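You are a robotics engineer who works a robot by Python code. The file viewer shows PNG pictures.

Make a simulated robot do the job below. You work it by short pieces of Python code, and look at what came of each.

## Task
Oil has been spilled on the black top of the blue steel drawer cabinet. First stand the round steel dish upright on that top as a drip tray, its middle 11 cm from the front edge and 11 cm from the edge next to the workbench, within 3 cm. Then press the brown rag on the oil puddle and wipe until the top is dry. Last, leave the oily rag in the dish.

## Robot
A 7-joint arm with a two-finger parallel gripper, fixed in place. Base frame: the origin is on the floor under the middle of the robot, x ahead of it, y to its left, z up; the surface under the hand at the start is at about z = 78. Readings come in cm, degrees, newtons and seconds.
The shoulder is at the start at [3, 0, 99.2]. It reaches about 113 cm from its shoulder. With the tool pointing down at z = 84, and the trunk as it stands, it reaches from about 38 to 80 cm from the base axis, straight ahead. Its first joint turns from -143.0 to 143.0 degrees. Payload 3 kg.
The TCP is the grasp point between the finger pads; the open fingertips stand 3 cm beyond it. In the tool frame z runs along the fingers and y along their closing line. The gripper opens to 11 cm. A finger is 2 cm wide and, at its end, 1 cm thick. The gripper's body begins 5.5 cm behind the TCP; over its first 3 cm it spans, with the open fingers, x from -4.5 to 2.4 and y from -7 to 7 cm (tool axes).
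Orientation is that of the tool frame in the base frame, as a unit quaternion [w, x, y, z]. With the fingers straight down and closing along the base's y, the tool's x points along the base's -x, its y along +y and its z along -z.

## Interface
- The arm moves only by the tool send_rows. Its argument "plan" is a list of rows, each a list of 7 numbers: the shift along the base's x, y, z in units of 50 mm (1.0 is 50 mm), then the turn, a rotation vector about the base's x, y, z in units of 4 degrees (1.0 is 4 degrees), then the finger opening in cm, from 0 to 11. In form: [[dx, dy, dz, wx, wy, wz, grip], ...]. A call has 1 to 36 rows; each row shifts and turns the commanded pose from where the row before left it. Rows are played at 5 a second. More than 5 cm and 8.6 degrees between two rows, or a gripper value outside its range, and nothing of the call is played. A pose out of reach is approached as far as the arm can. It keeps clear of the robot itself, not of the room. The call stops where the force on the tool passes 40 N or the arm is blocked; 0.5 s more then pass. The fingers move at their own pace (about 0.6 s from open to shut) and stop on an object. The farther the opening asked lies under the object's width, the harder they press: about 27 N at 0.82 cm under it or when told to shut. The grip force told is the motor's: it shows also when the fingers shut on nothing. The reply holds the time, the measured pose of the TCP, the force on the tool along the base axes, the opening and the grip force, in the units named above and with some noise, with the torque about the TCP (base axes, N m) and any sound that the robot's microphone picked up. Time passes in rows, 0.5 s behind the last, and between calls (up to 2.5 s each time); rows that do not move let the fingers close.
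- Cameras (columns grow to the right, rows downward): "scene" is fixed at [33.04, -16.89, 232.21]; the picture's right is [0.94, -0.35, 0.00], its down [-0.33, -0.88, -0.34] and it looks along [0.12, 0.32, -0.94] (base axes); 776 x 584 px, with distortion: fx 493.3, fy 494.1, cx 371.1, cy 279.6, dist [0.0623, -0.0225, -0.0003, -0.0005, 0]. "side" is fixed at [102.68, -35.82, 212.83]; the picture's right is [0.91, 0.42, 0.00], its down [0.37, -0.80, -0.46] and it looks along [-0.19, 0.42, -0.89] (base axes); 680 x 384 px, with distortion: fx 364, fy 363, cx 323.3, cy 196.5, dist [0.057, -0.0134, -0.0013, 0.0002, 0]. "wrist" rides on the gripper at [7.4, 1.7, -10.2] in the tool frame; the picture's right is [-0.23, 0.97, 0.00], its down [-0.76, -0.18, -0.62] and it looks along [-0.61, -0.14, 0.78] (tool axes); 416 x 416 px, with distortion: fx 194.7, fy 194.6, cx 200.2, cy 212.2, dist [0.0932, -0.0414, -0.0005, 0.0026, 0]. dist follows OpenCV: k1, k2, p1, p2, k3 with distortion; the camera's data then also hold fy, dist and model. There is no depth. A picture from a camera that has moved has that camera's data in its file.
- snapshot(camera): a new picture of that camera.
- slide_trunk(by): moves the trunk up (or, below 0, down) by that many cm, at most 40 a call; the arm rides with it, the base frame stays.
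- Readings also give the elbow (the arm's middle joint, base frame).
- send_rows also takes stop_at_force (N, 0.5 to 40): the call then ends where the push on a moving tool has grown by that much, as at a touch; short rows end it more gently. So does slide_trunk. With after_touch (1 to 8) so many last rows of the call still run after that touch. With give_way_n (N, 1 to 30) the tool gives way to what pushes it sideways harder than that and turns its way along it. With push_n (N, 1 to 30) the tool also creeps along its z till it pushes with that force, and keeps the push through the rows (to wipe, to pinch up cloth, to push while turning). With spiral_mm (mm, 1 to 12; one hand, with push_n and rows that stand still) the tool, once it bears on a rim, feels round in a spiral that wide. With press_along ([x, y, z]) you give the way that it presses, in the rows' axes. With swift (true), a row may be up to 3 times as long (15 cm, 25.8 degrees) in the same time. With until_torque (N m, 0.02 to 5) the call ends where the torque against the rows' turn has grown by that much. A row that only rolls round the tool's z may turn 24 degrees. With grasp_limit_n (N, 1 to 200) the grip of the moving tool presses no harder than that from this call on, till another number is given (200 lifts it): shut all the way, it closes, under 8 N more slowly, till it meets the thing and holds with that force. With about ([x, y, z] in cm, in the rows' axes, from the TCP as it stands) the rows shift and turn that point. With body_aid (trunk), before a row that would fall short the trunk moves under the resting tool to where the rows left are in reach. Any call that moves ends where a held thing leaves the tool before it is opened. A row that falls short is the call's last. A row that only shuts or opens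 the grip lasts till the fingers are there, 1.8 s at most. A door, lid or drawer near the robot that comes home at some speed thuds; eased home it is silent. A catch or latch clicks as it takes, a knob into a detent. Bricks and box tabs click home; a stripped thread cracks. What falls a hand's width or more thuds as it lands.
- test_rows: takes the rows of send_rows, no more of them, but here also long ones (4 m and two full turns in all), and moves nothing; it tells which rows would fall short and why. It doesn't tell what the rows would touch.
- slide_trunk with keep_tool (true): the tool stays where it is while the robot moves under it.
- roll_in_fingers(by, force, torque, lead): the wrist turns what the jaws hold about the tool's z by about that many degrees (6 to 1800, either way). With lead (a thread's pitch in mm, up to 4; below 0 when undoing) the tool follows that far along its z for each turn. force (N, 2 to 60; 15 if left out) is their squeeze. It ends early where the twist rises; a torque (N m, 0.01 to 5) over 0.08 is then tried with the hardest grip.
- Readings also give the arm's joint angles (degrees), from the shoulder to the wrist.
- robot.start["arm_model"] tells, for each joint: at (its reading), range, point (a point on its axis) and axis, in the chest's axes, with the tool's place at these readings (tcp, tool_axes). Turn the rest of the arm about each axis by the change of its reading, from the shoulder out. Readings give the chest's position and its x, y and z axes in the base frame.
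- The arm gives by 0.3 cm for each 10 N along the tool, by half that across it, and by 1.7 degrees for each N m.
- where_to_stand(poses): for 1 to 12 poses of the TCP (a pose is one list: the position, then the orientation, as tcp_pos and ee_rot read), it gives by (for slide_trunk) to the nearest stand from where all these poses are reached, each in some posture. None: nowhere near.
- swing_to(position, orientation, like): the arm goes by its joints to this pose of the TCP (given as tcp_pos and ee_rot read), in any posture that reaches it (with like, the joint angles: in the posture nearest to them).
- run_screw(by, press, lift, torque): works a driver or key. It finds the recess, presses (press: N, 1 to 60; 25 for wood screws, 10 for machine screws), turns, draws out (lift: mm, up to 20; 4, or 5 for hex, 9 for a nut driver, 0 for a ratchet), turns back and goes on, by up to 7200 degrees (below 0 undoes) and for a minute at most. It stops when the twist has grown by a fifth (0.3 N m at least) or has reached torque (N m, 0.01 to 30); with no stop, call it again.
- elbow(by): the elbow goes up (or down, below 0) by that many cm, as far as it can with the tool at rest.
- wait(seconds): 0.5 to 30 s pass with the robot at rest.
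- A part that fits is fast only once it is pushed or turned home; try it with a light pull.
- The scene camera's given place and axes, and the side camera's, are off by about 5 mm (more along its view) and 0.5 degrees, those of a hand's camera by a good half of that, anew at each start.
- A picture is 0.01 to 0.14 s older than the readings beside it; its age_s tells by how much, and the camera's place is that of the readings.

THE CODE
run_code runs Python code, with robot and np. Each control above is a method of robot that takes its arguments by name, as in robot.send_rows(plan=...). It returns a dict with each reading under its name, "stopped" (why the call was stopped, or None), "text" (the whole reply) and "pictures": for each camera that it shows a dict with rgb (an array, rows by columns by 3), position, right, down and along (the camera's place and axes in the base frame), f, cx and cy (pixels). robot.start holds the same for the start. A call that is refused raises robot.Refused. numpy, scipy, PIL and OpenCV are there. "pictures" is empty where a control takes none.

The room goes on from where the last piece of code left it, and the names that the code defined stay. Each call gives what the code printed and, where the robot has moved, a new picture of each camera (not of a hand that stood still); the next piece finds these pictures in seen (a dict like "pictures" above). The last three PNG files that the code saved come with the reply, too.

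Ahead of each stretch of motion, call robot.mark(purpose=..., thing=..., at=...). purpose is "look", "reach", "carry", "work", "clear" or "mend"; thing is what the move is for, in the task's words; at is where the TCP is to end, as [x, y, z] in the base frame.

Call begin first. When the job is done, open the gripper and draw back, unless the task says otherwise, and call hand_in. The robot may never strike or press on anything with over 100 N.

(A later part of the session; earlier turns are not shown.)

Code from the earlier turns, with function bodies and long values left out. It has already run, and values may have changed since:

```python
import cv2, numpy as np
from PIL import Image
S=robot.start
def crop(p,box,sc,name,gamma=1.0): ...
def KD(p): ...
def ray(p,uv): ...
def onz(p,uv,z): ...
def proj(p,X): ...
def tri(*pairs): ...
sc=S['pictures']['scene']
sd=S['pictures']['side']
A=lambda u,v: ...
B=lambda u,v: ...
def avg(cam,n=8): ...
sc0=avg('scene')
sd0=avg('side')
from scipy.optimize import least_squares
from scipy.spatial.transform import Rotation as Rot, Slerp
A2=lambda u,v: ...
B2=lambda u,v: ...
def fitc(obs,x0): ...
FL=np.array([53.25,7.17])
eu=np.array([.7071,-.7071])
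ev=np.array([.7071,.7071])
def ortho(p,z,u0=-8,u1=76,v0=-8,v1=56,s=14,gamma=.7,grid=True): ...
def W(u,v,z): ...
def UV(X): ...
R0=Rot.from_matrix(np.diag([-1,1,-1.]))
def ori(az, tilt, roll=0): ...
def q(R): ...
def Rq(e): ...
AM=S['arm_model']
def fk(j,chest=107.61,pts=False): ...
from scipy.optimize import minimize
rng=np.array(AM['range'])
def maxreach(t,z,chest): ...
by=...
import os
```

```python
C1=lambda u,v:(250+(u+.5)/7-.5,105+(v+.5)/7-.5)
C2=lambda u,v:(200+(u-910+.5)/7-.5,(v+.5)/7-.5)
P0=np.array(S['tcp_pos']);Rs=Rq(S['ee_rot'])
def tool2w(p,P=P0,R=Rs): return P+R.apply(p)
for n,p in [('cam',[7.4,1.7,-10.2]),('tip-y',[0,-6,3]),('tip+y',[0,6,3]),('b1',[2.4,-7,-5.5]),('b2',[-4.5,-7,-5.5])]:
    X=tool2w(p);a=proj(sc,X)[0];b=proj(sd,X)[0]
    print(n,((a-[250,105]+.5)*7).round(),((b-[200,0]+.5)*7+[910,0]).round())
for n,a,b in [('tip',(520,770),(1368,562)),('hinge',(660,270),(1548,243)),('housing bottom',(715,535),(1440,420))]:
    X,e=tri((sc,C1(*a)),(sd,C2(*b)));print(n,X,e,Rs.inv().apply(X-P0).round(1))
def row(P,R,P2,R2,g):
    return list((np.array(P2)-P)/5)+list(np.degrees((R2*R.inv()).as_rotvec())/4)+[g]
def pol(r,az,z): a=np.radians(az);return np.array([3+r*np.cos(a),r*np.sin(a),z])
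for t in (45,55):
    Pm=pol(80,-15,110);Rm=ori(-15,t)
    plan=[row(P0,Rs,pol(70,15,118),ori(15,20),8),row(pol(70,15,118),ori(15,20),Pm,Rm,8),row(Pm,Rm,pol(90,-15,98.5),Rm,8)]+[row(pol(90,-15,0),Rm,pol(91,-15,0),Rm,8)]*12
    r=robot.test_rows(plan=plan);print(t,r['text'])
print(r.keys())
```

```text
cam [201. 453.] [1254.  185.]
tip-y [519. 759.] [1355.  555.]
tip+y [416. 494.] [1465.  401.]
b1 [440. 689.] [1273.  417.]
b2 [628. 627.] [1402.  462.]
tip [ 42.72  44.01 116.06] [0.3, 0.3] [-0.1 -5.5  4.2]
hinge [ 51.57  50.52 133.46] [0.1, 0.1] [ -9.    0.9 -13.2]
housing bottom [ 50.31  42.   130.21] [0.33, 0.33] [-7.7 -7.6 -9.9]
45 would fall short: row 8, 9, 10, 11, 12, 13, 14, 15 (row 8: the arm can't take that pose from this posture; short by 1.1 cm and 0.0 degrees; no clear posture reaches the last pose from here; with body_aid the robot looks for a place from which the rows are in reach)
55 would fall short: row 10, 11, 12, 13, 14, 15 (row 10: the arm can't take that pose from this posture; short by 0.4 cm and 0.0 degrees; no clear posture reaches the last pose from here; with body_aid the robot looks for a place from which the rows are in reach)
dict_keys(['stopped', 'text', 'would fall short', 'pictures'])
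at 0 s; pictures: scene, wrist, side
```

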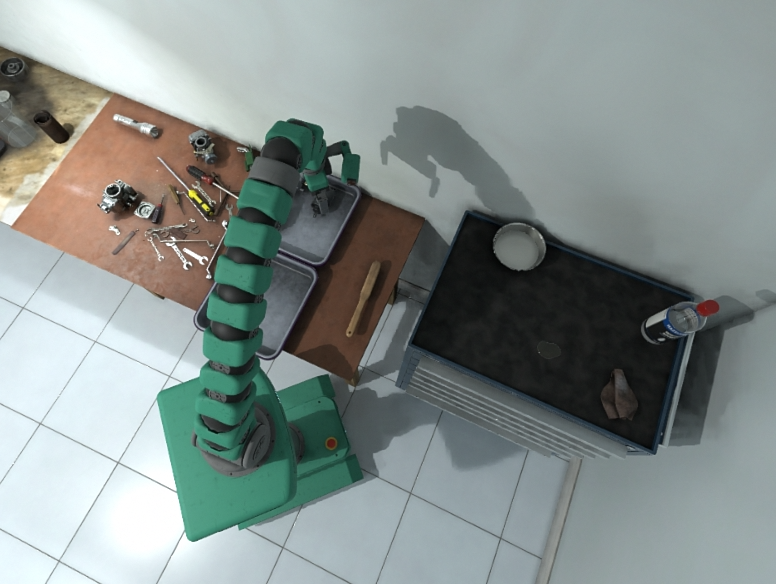

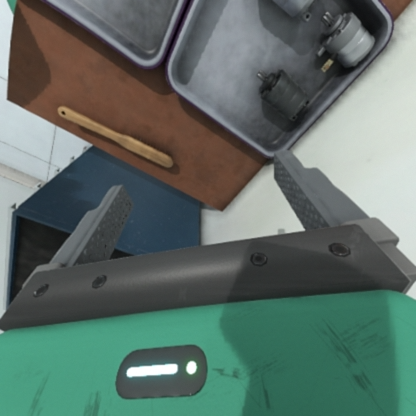

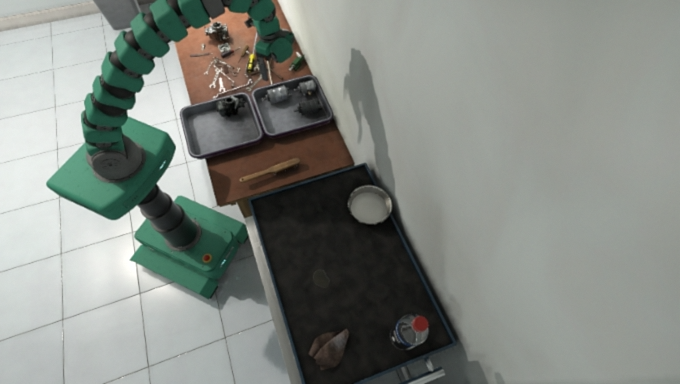

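```python
def fk2(j,chest=107.61,pts=False):
    L=7.2;p=np.array([3,0,chest-8.35]);R=Rot.from_euler('z',-j[0],degrees=True);out=[p.copy()]
    seq=[(8.5,'y',j[1]),(L,'y',j[1]),(L,'y',j[1]),(L,'x',j[2]),(L,'x',j[2])]+[(L,'y',j[3])]*4+[(L,'z',j[4]),(6.3,'y',j[5]),(L,'y',j[5]),(L,'y',j[5]),(6,'z',j[6]),(13.5,'z',0)]
    for l,a,an in seq:
        p=p+R.apply([0,0,l]);R=R*Rot.from_euler(a,an,degrees=True);out.append(p.copy())
    return (p,R,np.array(out)) if pts else (p,R)
p,R,o=fk2(AM['at'],pts=True);print(p,q(R));print((o-[0,0,107.61]).round(2)[[3,5,9,10,13,14]])
from scipy.optimize import brentq
def mr(t,z,dc):
    f=lambda th:fk2([0,th,0,0,0,(180-t-3*th)/3,0],107.61+dc)[0]
    th=brentq(lambda th:f(th)[2]-z,10,45);return round(float(f(th)[0]-3),1)
for t,z in [(15,100.4),(20,100.4),(22,100.4),(25,100.4),(25,104),(28,100.4),(30,100.4),(30,106),(45,99.2),(50,99),(53,99),(55,98.9),(58,98.8)]:
    print(t,z,[mr(t,z,d) for d in (-5,0,3,6,9,11.5)])
crop(sd0,(232,8,272,48),22,'a.png',0.6)
```

```text
[ 42.58953946  49.54500356 120.4277015 ] [-6.81232044306848e-05, 0.00010495643746682992, 0.9999999921393039, -8.047815890041217e-06]
[[ 6.59  4.06 13.36]
 [13.13 11.79 23.6 ]
 [27.72 30.87 38.72]
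 [32.13 36.41 40.01]
 [42.59 49.55 32.32]
 [42.59 49.55 26.32]]
15 100.4 [81.0, 81.9, 82.3, 82.6, 82.7, 82.7]
20 100.4 [83.2, 84.1, 84.4, 84.6, 84.8, 84.7]
22 100.4 [84.0, 84.9, 85.2, 85.5, 85.5, 85.5]
25 100.4 [85.3, 86.1, 86.5, 86.6, 86.7, 86.7]
25 104 [84.5, 85.6, 86.1, 86.4, 86.6, 86.7]
28 100.4 [86.6, 87.3, 87.6, 87.8, 87.8, 87.8]
30 100.4 [87.4, 88.1, 88.4, 88.5, 88.6, 88.5]
30 106 [86.2, 87.3, 87.8, 88.2, 88.4, 88.5]
45 99.2 [93.1, 93.5, 93.5, 93.5, 93.3, 93.1]
50 99 [94.7, 94.9, 94.9, 94.8, 94.6, 94.3]
53 99 [95.5, 95.7, 95.7, 95.5, 95.2, 94.9]
55 98.9 [96.1, 96.2, 96.1, 95.9, 95.6, 95.3]
58 98.8 [96.8, 96.9, 96.8, 96.5, 96.2, 95.8]
at 0 s; pictures: a.png
```

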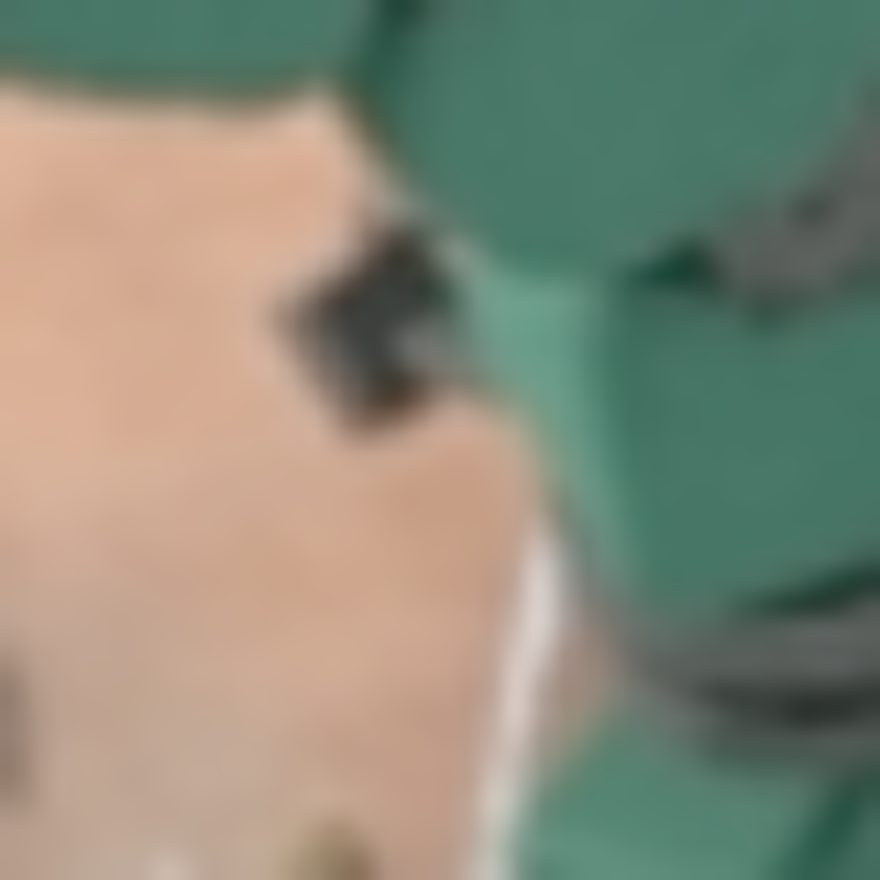

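```python
last=S
def cur(): return np.array(last['tcp_pos'],float),Rq(last['ee_rot']),last['grip_width']
def path(wps,vmax=3.6,wmax=6.5,g0=None,start=None,blend=0.18,nmin=3):
    # wps: list of (P,R,grip); one flowing path with eased ends and rounded corners
    P,R,g=start if start else cur()
    if g0 is not None: g=g0
    Ps=np.array([P]+[np.array(w[0],float) for w in wps]);Rr=[R]+[w[1] for w in wps];G=[g]+[w[2] for w in wps]
    d=[max(np.linalg.norm(Ps[i+1]-Ps[i])/vmax,np.degrees((Rr[i+1]*Rr[i].inv()).magnitude())/wmax,1e-3) for i in range(len(wps))]
    s=np.r_[0,np.cumsum(d)];n=max(nmin,int(np.ceil(s[-1]+2)))
    v=np.minimum(1,np.minimum(np.arange(1,n+1),np.arange(n,0,-1))/3);ts=np.r_[0,np.cumsum(v)];ts=np.clip(ts/ts[-1]*s[-1],0,s[-1])
    X=np.stack([np.interp(ts,s,Ps[:,k]) for k in range(3)],1);sl=Slerp(s,Rot.concatenate(Rr))(ts);gg=np.clip(np.interp(ts,s,G),0,11)
    if len(wps)>1: X[1:-1]=X[1:-1]*(1-2*blend)+blend*(X[:-2]+X[2:])
    return [[float(x) for x in row(X[i],sl[i],X[i+1],sl[i+1],gg[i+1])] for i in range(n)]
def go(plan,**k):
    global last
    last=robot.send_rows(plan=plan,**k);print(last['text']);return last
DC=np.array([93.73,22.2]);azd=np.degrees(np.arctan2(DC[1],DC[0]-3));rd=np.hypot(DC[0]-3,DC[1]);print(azd,rd)
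Rd=ori(azd,25,-90);Pg=pol(rd-7.6,azd,100.4);Pp=Pg-7*Rd.apply([0,0,1])
pl=path([(Pp,Rd,4.0)])
t=robot.test_rows(plan=pl+[row(Pp,Rd,Pg,Rd,4),row(Pg,Rd,Pg+[.5,.1,0],Rd,4)]);print(len(pl),t['text'])
if not t['would fall short'] or 'none' in str(t['would fall short']).lower() or 'no ' in str(t['would fall short']).lower()[:4]:
    robot.mark(purpose='reach',thing='round steel dish',at=[float(x) for x in Pg])
    go(pl)
```

```text
13.749112369175505 93.40649281500725
17 every row is in reach
Traceback (most recent call last):
  File "code9", line 22, in <module>
    if not t['would fall short'] or 'none' in str(t['would fall short']).lower() or 'no ' in str(t['would fall short']).lower()[:4]:
           ~^^^^^^^^^^^^^^^^^^^^
KeyError: 'would fall short'
at 0 s; pictures: scene, wrist, side
```

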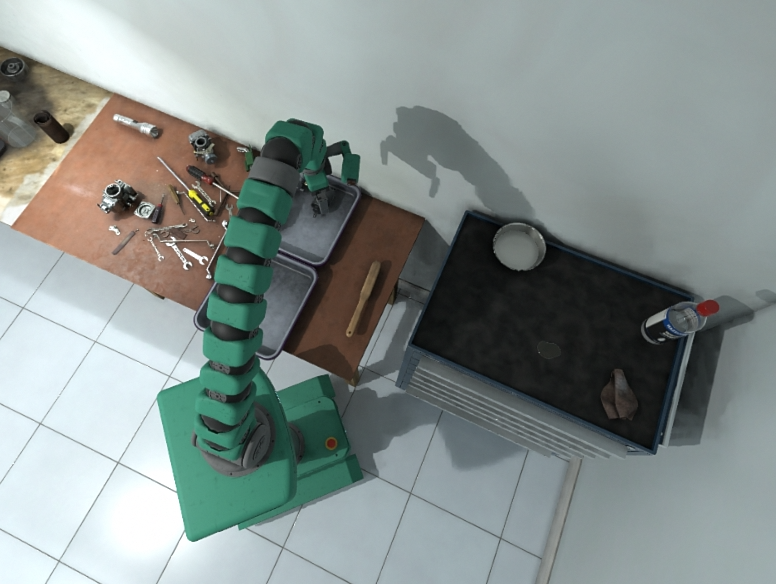

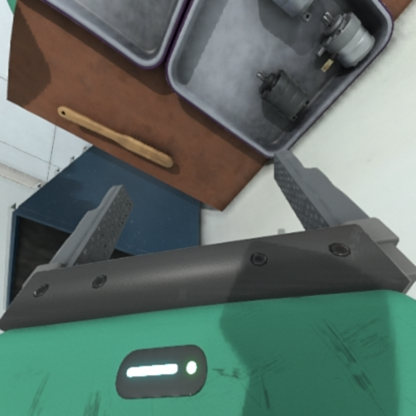

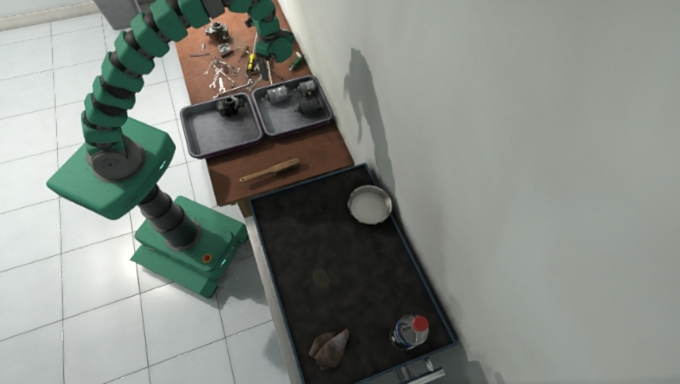

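```python
def mark(p,t,at): robot.mark(purpose=p,thing=t,at=[round(float(x),1) for x in at])
mark('reach','round steel dish',Pg)
go(pl)
w1=avg('wrist',4)
def circ(c,r,z,n=48): a=np.linspace(0,2*np.pi,n,endpoint=False);return np.stack([c[0]+r*np.cos(a),c[1]+r*np.sin(a),np.full(n,z)],1)
def over(p,sets,name,s=3,gamma=.7,box=None):
    im=p['rgb'];x0,y0,x1,y1=box or (0,0,im.shape[1],im.shape[0])
    im=cv2.resize((255*(im[y0:y1,x0:x1]/255.)**gamma).astype(np.uint8),None,fx=s,fy=s,interpolation=cv2.INTER_CUBIC)
    for X,c in sets:
        X=np.atleast_2d(X);D=X-p['position'];X=X[(D@p['along'])/np.linalg.norm(D,axis=1)>.55]
        if len(X):
          for u in proj(p,X): cv2.circle(im,(int((u[0]-x0+.5)*s),int((u[1]-y0+.5)*s)),2,c,-1)
    Image.fromarray(im).save(name)
edge=np.array([W(u,0,96.9) for u in np.arange(0,68,2)]+[W(0,v,96.9) for v in np.arange(0,46,2)]+[W(u,46,96.9) for u in np.arange(0,68,2)]+[W(67.7,v,96.9) for v in np.arange(0,46,2)])
over(w1,[(circ(DC,7.6,99.8),(255,0,0)),(circ(DC,6.4,96.8),(0,255,0)),(edge,(255,255,0)),([88.9,-7.64,96.4],(0,255,255))],'a.png')
```

```text
time: 4.7
tcp_pos: [83.63, 19.62, 106.79]
ee_rot: [0.133, 0.601, 0.769, 0.172]
contact_force: [-0.7, 0.0, -0.2]
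wrist_torque: [-0.01, -0.01, 0.01]
grip_width: 3.92
finger_force: 0.1
joint angles: [-29.8, 23.5, 10.8, 3.4, -4.6, 23.2, 84.5]
elbow: [50.21, 13.32, 130.71]
joints allow a turn about the tool's z of: [90.0, -270.0]
trunk travel left (down, up): [-37.1, 11.9]
chest position: [0.04, 0.01, 107.58]
chest axes: [[1.0, 0.0002, -0.0007], [-0.0002, 1.0, 0.0], [0.0007, 0.0, 1.0]]
at 5 s; pictures: scene, wrist, side, a.png
```

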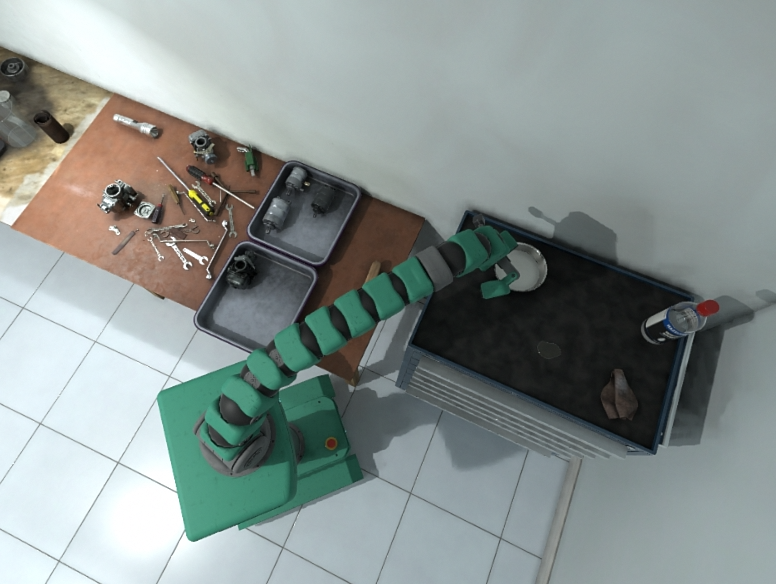

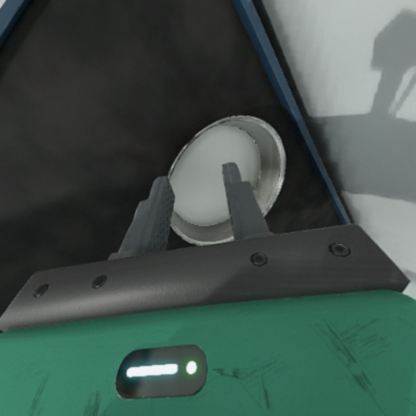

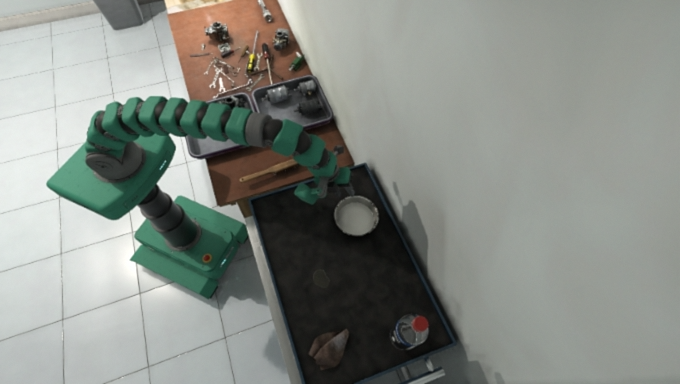

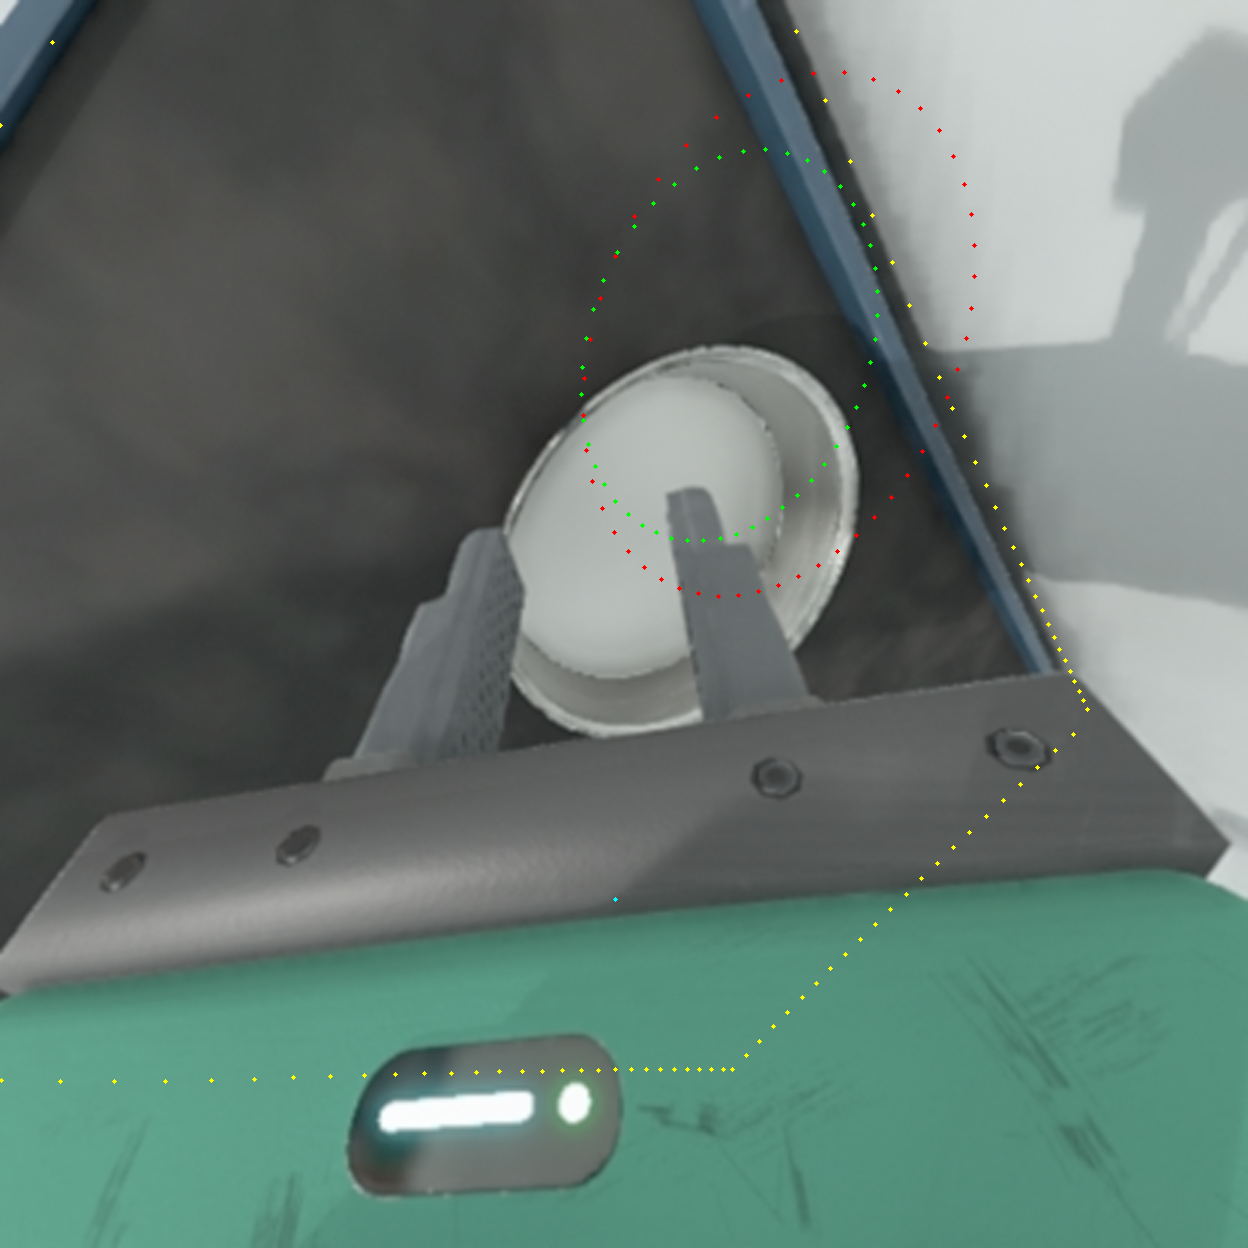

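```python
sc1=avg('scene');sd1=avg('side');w2=avg('wrist',4)
print(np.abs(w2['rgb']-w1['rgb']).max(),np.abs(w2['rgb']-w1['rgb']).mean())
Wp=lambda u,v:((u+.5)/3-.5,(v+.5)/3-.5)
rw=[(725,345),(790,360),(835,405),(858,480),(850,550),(820,615),(790,650),(690,722),(620,738),(560,725),(515,685),(507,515),(550,440),(610,383),(670,353)]
bw=[(680,375),(735,388),(770,430),(783,490),(772,555),(690,655),(620,677),(565,665),(525,630)]
for z in (99,99.5,100,100.5):
    X=np.array([onz(w1,Wp(*u),z)[:2] for u in rw]);s=least_squares(lambda x:np.linalg.norm(X-x[:2],axis=1)-x[2],[90,16,7]);print('rim',z,s.x.round(2),s.fun.std().round(2))
for z in (95.5,96,96.5,97):
    X=np.array([onz(w1,Wp(*u),z)[:2] for u in bw]);s=least_squares(lambda x:np.linalg.norm(X-x[:2],axis=1)-x[2],[90,16,7]);print('bot',z,s.x.round(2),s.fun.std().round(2))
crop(sc1,(480,228,560,303),12,'a.png',0.8)
crop(sd1,(322,182,392,247),14,'b.png',0.8)
Image.fromarray(ortho(sd1,96.7)).save('c.png')
```

```text
9.5 2.9277078903168148
rim 99 [90.94 15.61  8.07] 0.09
rim 99.5 [90.6  15.91  7.85] 0.09
rim 100 [90.27 16.2   7.62] 0.09
rim 100.5 [89.93 16.49  7.39] 0.08
bot 95.5 [91.27 15.41  6.93] 0.05
bot 96 [90.98 15.66  6.76] 0.05
bot 96.5 [90.69 15.91  6.6 ] 0.05
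bot 97 [90.41 16.16  6.44] 0.04
at 5 s; pictures: a.png, b.png, c.png
```

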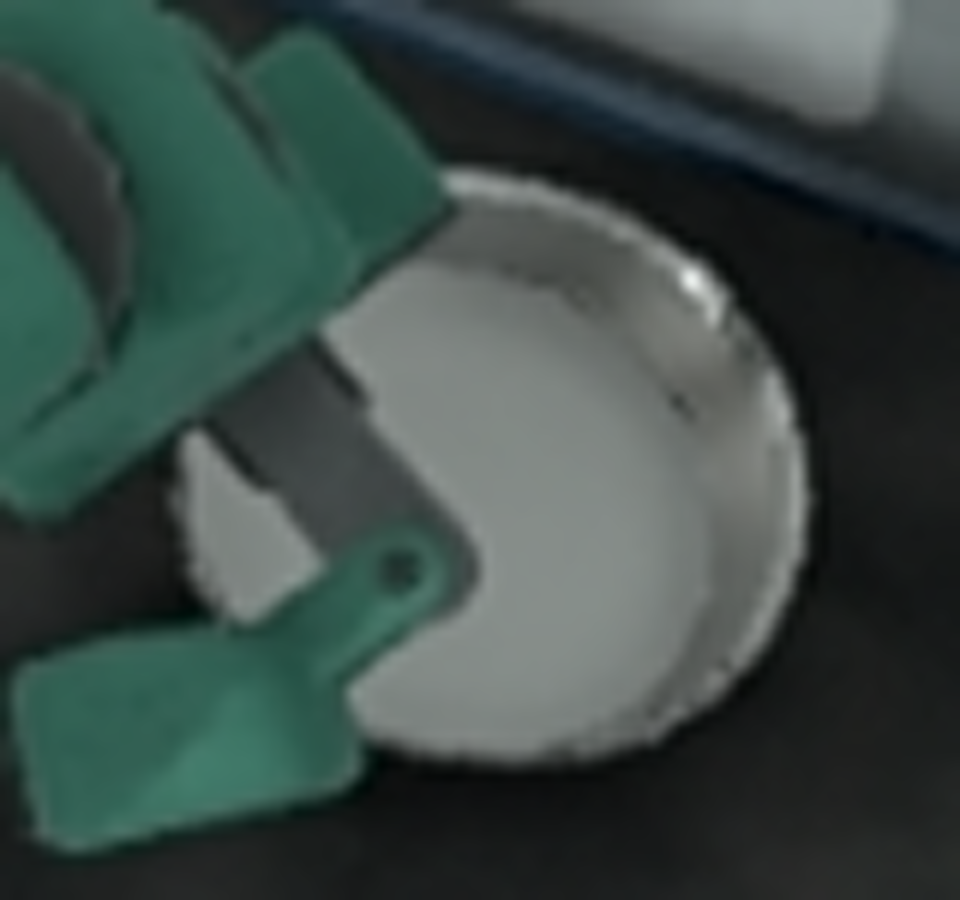

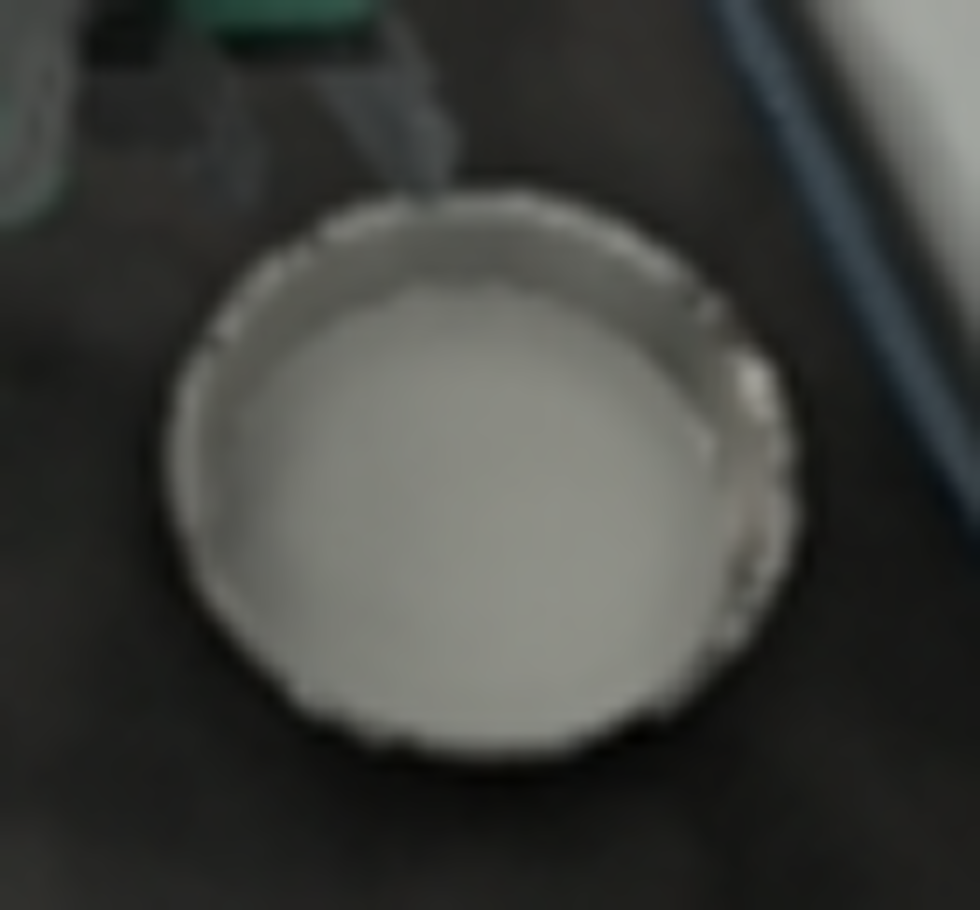

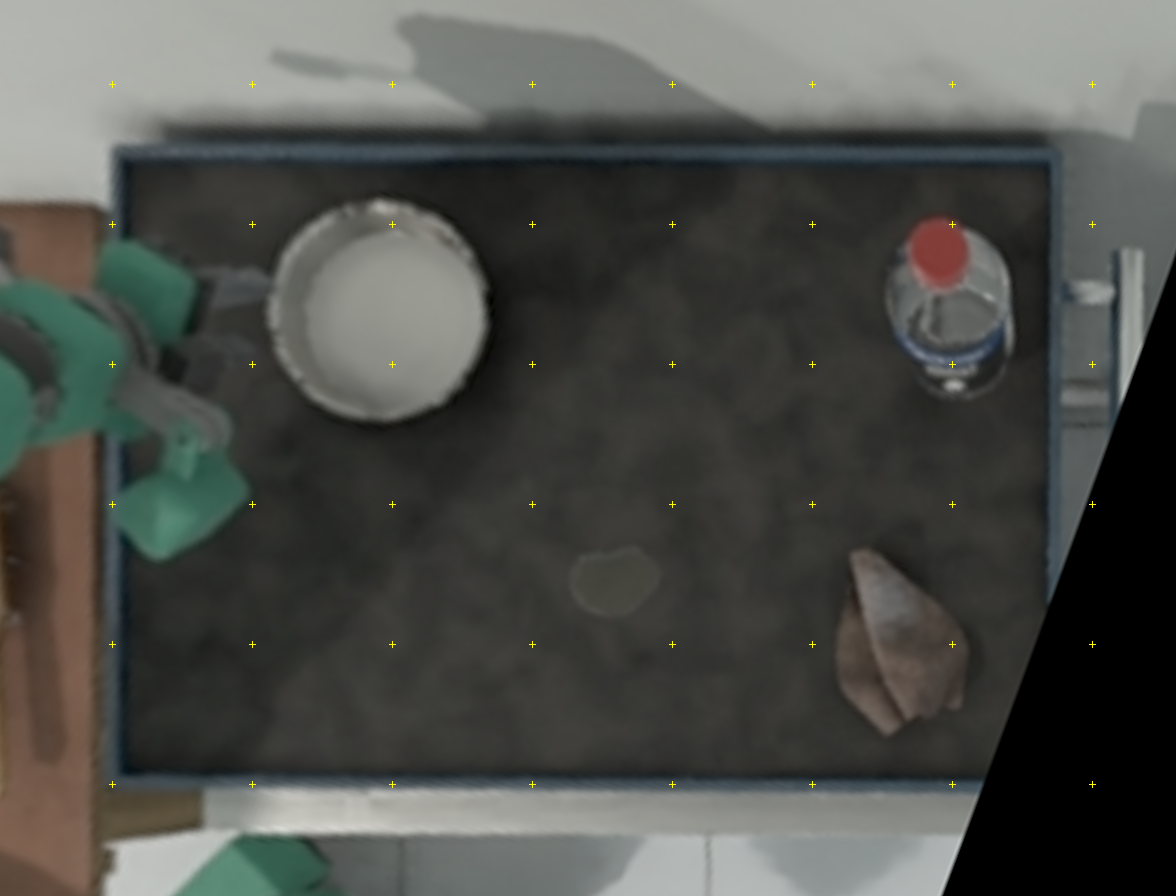

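```python
A3=lambda u,v:(480+(u+.5)/12-.5,228+(v+.5)/12-.5)
B3=lambda u,v:(322+(u+.5)/14-.5,182+(v+.5)/14-.5)
ra=[(470,168),(570,190),(660,240),(735,310),(788,400),(808,500),(790,605),(735,685),(650,742),(530,765),(420,757),(185,555),(175,470)]
rb=[(470,188),(580,208),(680,268),(760,360),(800,500),(770,610),(680,705),(570,752),(480,760),(330,718),(215,610),(168,460),(215,330),(320,230)]
obs=[(sc,A3(*u)) for u in ra]+[(sd,B3(*u)) for u in rb]
print(fitc(obs,[90,16,100,7]));print(fitc(obs+[(w1,Wp(*u)) for u in rw],[90,16,100,7]))
for z in (95.5,96,96.5,97,97.5):
    print(z,'back inner foot',[UV(onz(w1,Wp(*u),z)).round(1) for u in [(693,0),(855,325),(1030,670)]],'back inner top',[UV(onz(w1,Wp(*u),z)).round(1) for u in [(720,0),(872,325)]],'back outer top',[UV(onz(w1,Wp(*u),z)).round(1) for u in [(755,0),(897,325),(1056,670)]])
    print('   left inner foot',[UV(onz(w1,Wp(*u),z)).round(1) for u in [(98,0),(0,155)]],'left inner top',[UV(onz(w1,Wp(*u),z)).round(1) for u in [(75,0),(0,115)]],'outer',UV(onz(w1,Wp(15,15),z)).round(1))
crop(w1,(0,0,70,70),10,'a.png',.7);crop(w1,(215,0,320,130),8,'b.png',.7)
over(S['pictures']['wrist'],[(edge,(255,255,0))],'c.png',s=7,box=(0,180,140,320))
```

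```text
(array([91.14, 16.32, 99.96,  7.58]), np.float64(0.19464158247438554))
(array([90.91, 16.28, 99.79,  7.65]), np.float64(0.31820321189845363))
95.5 back inner foot [array([ 9.6, 44.6]), array([21.7, 44.7]), array([56.6, 44.3])] back inner top [array([10.2, 45.3]), array([22.4, 45.3])] back outer top [array([11. , 46.2]), array([23.4, 46.2]), array([59.8, 46.1])]
   left inner foot [array([-0.1, 33.3]), array([-0.1, 29.4])] left inner top [array([-0.4, 33. ]), array([-0.4, 30.1])] outer [-1.2 32. ]
96 back inner foot [array([ 9.5, 44.3]), array([21.3, 44.4]), array([55.4, 44. ])] back inner top [array([10.1, 45. ]), array([22., 45.])] back outer top [array([10.8, 45.9]), array([23. , 45.9]), array([58.5, 45.7])]
   left inner foot [array([ 0. , 33.3]), array([ 0. , 29.4])] left inner top [array([-0.3, 33. ]), array([-0.3, 30.1])] outer [-1. 32.]
96.5 back inner foot [array([ 9.4, 44. ]), array([20.9, 44.1]), array([54.1, 43.7])] back inner top [array([10. , 44.7]), array([21.6, 44.7])] back outer top [array([10.7, 45.5]), array([22.6, 45.5]), array([57.2, 45.4])]
   left inner foot [array([ 0.1, 33.3]), array([ 0.1, 29.5])] left inner top [array([-0.2, 33. ]), array([-0.2, 30.1])] outer [-0.9 32. ]
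97 back inner foot [array([ 9.3, 43.7]), array([20.5, 43.8]), array([52.9, 43.4])] back inner top [array([ 9.8, 44.3]), array([21.2, 44.3])] back outer top [array([10.5, 45.2]), array([22.1, 45.2]), array([55.9, 45.1])]
   left inner foot [array([ 0.3, 33.2]), array([ 0.3, 29.5])] left inner top [array([-0. , 32.9]), array([-0.1, 30.2])] outer [-0.7 31.9]
97.5 back inner foot [array([ 9.2, 43.4]), array([20.1, 43.5]), array([51.7, 43.1])] back inner top [array([ 9.7, 44. ]), array([20.7, 44. ])] back outer top [array([10.4, 44.9]), array([21.7, 44.8]), array([54.6, 44.7])]
   left inner foot [array([ 0.4, 33.2]), array([ 0.4, 29.6])] left inner top [array([ 0.1, 32.9]), array([ 0.1, 30.2])] outer [-0.6 31.9]
at 5 s; pictures: a.png, b.png, c.png
```

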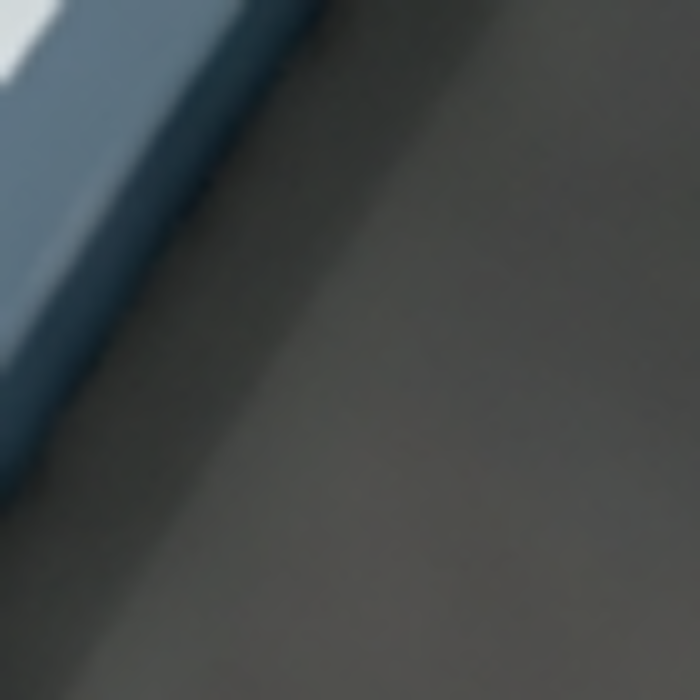

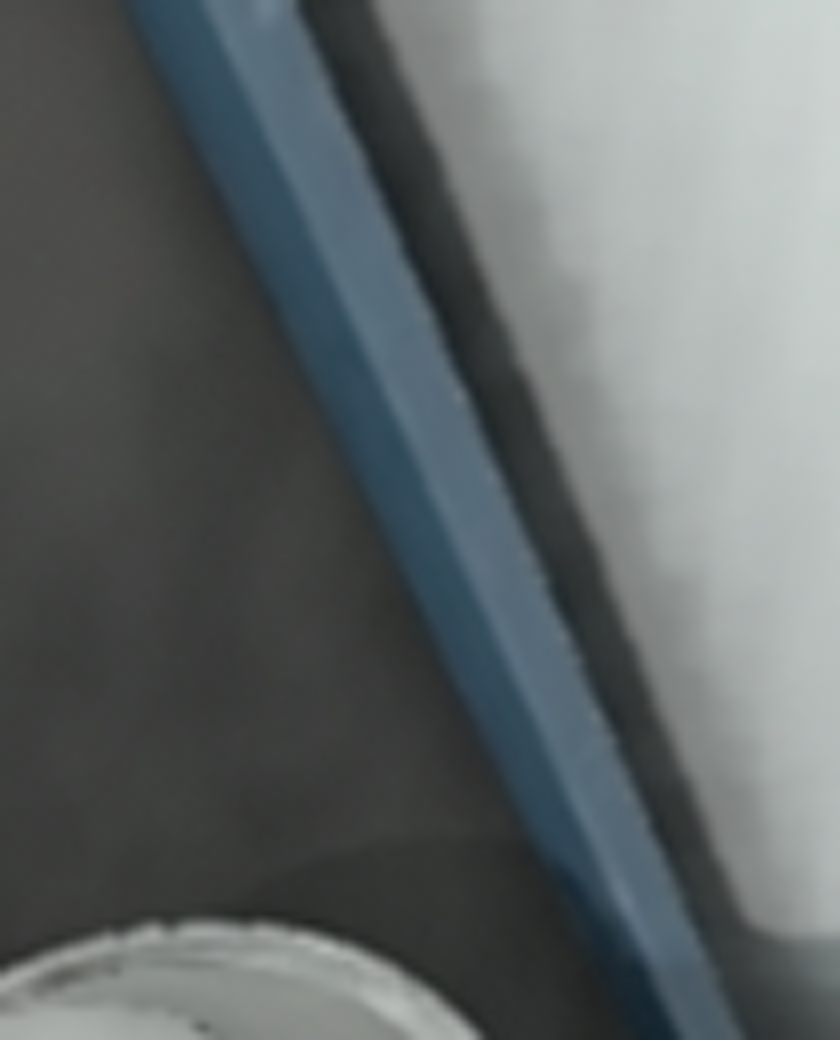

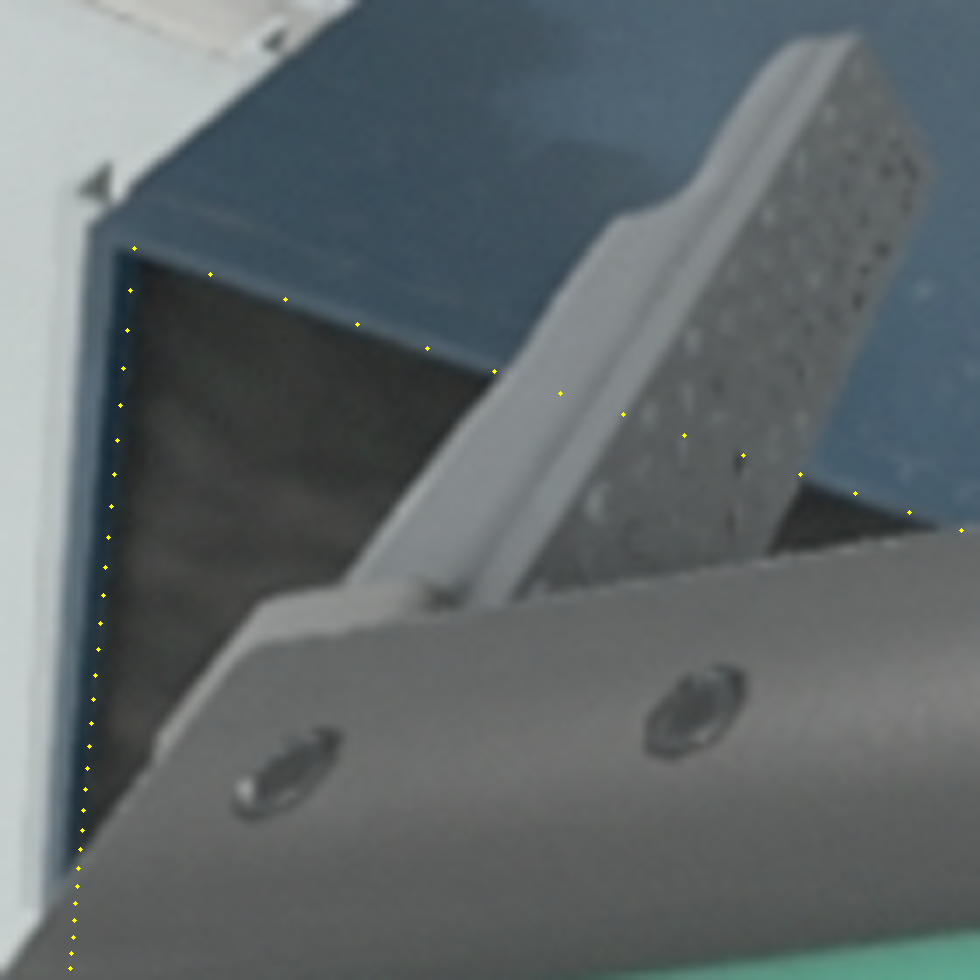

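```python
DC=np.array([90.4,16.15]);azd=np.degrees(np.arctan2(DC[1],DC[0]-3));rd=np.hypot(DC[0]-3,DC[1]);print(azd,rd)
Rd=ori(azd,15,-90);Pg=pol(rd-7.6,azd,100.5);Pp=Pg-4.2*Rd.apply([0,0,1])
pl=path([(Pp,Rd,3.5),(Pg,Rd,3.2)],vmax=1.6,wmax=3.5)
t=robot.test_rows(plan=pl);print(len(pl),t['text'])
if 'every row' in t['text']:
    mark('reach','round steel dish',Pg);go(pl)
    w2=avg('wrist',4)
    over(w2,[(circ(DC,7.65,99.9),(255,0,0)),(circ(DC,6.6,96.5),(0,255,0))],'a.png')
```

```text
10.469174257711414 88.87959552113185
9 every row is in reach
time: 6.8
tcp_pos: [82.88, 14.93, 100.55]
ee_rot: [0.085, 0.635, 0.761, 0.098]
contact_force: [0.9, -0.5, -0.1]
wrist_torque: [-0.02, -0.01, 0.03]
grip_width: 3.32
finger_force: 0.0
joint angles: [-26.2, 27.4, 10.4, -0.9, -1.7, 28.6, 84.7]
elbow: [52.68, 11.75, 124.63]
joints allow a turn about the tool's z of: [80.0, -270.0]
trunk travel left (down, up): [-37.1, 11.9]
chest position: [0.07, 0.01, 107.58]
chest axes: [[1.0, 0.0001, -0.001], [-0.0001, 1.0, 0.0], [0.001, 0.0, 1.0]]
at 7 s; pictures: scene, wrist, side, a.png
```

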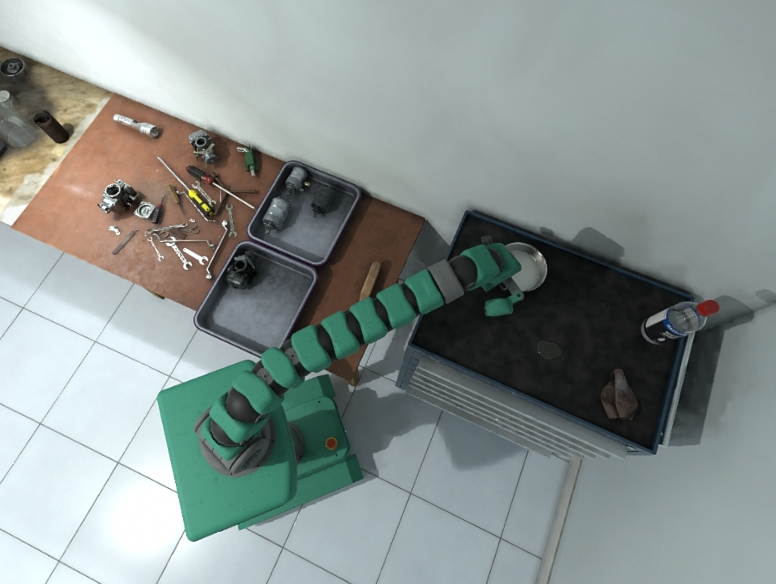

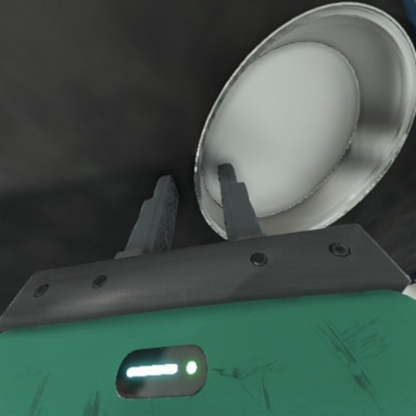

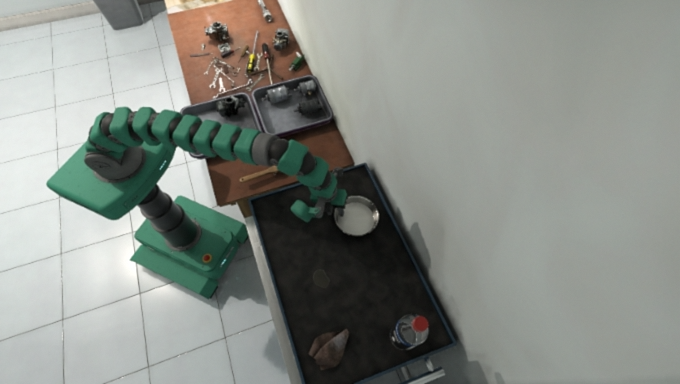

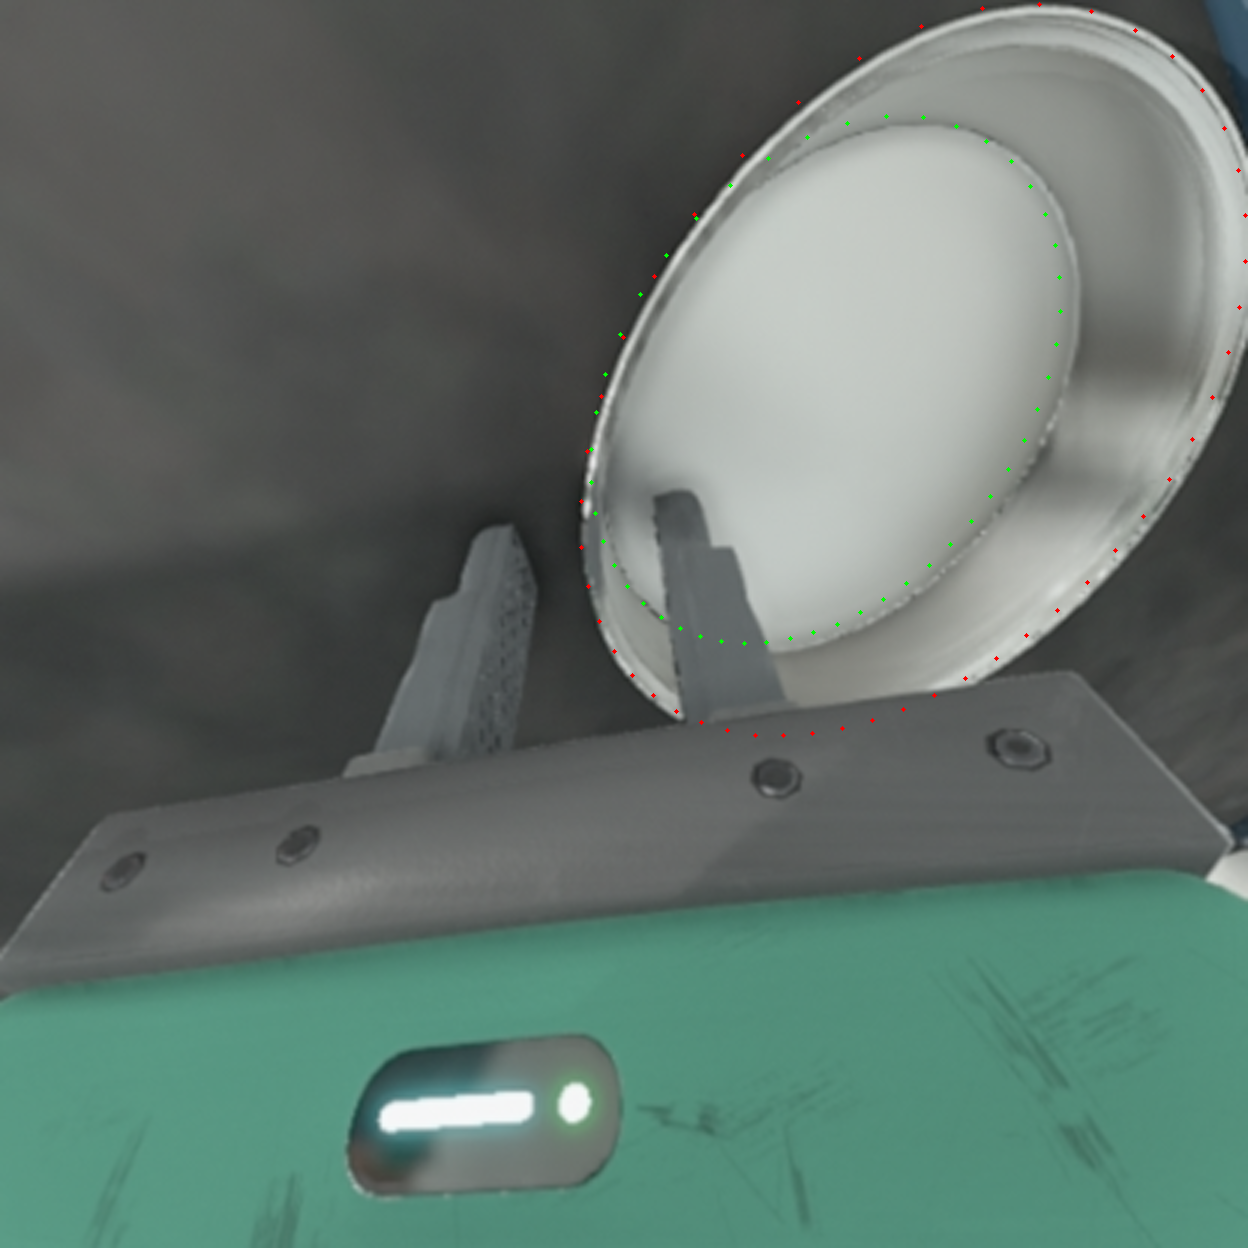

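```python
rw2=[(583,540),(590,460),(622,340),(700,213),(800,105),(920,33),(1040,5),(1140,27),(1210,90),(1240,345),(1200,440),(1120,560),(1030,640),(970,685),(680,718),(625,670),(595,610)]
bw2=[(920,123),(1000,150),(1060,220),(1080,300),(1060,410),(1000,510),(910,600),(790,650),(660,620),(615,565),(830,140),(770,180)]
print(fitc([(w1,Wp(*u)) for u in rw]+[(w2,Wp(*u)) for u in rw2],[90,16,100,7]))
print(fitc([(w1,Wp(*u)) for u in bw]+[(w2,Wp(*u)) for u in bw2],[90,16,96,7]))
mark('reach','round steel dish',Pg)
go([[0,0,0,0,0,0,0]])
w3=avg('wrist',4)
over(w3,[(circ(DC,7.65,99.9),(255,0,0)),(circ(DC,6.6,96.5),(0,255,0))],'a.png')
```

```text
(array([ 89.99,  16.42, 100.52,   7.37]), np.float64(0.10048680135308176))
(array([90.08, 16.35, 97.64,  6.24]), np.float64(0.09252845182427456))
time: 7.7
tcp_pos: [82.92, 14.97, 100.66]
ee_rot: [0.091, 0.633, 0.761, 0.106]
contact_force: [1.7, 0.8, 3.0]
mean force: [1.34, 0.69, 2.02]
wrist_torque: [0.11, -0.75, 0.02]
grip_width: 0.5
finger_force: 26.5
joint angles: [-27.0, 26.7, 10.9, 0.2, -2.4, 27.4, 84.4]
elbow: [52.58, 12.11, 125.24]
joints allow a turn about the tool's z of: [80.0, -270.0]
trunk travel left (down, up): [-37.1, 11.9]
chest position: [0.03, 0.01, 107.59]
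chest axes: [[1.0, 0.0001, -0.0005], [-0.0001, 1.0, 0.0], [0.0005, 0.0, 1.0]]
at 8 s; pictures: scene, wrist, side, a.png
```

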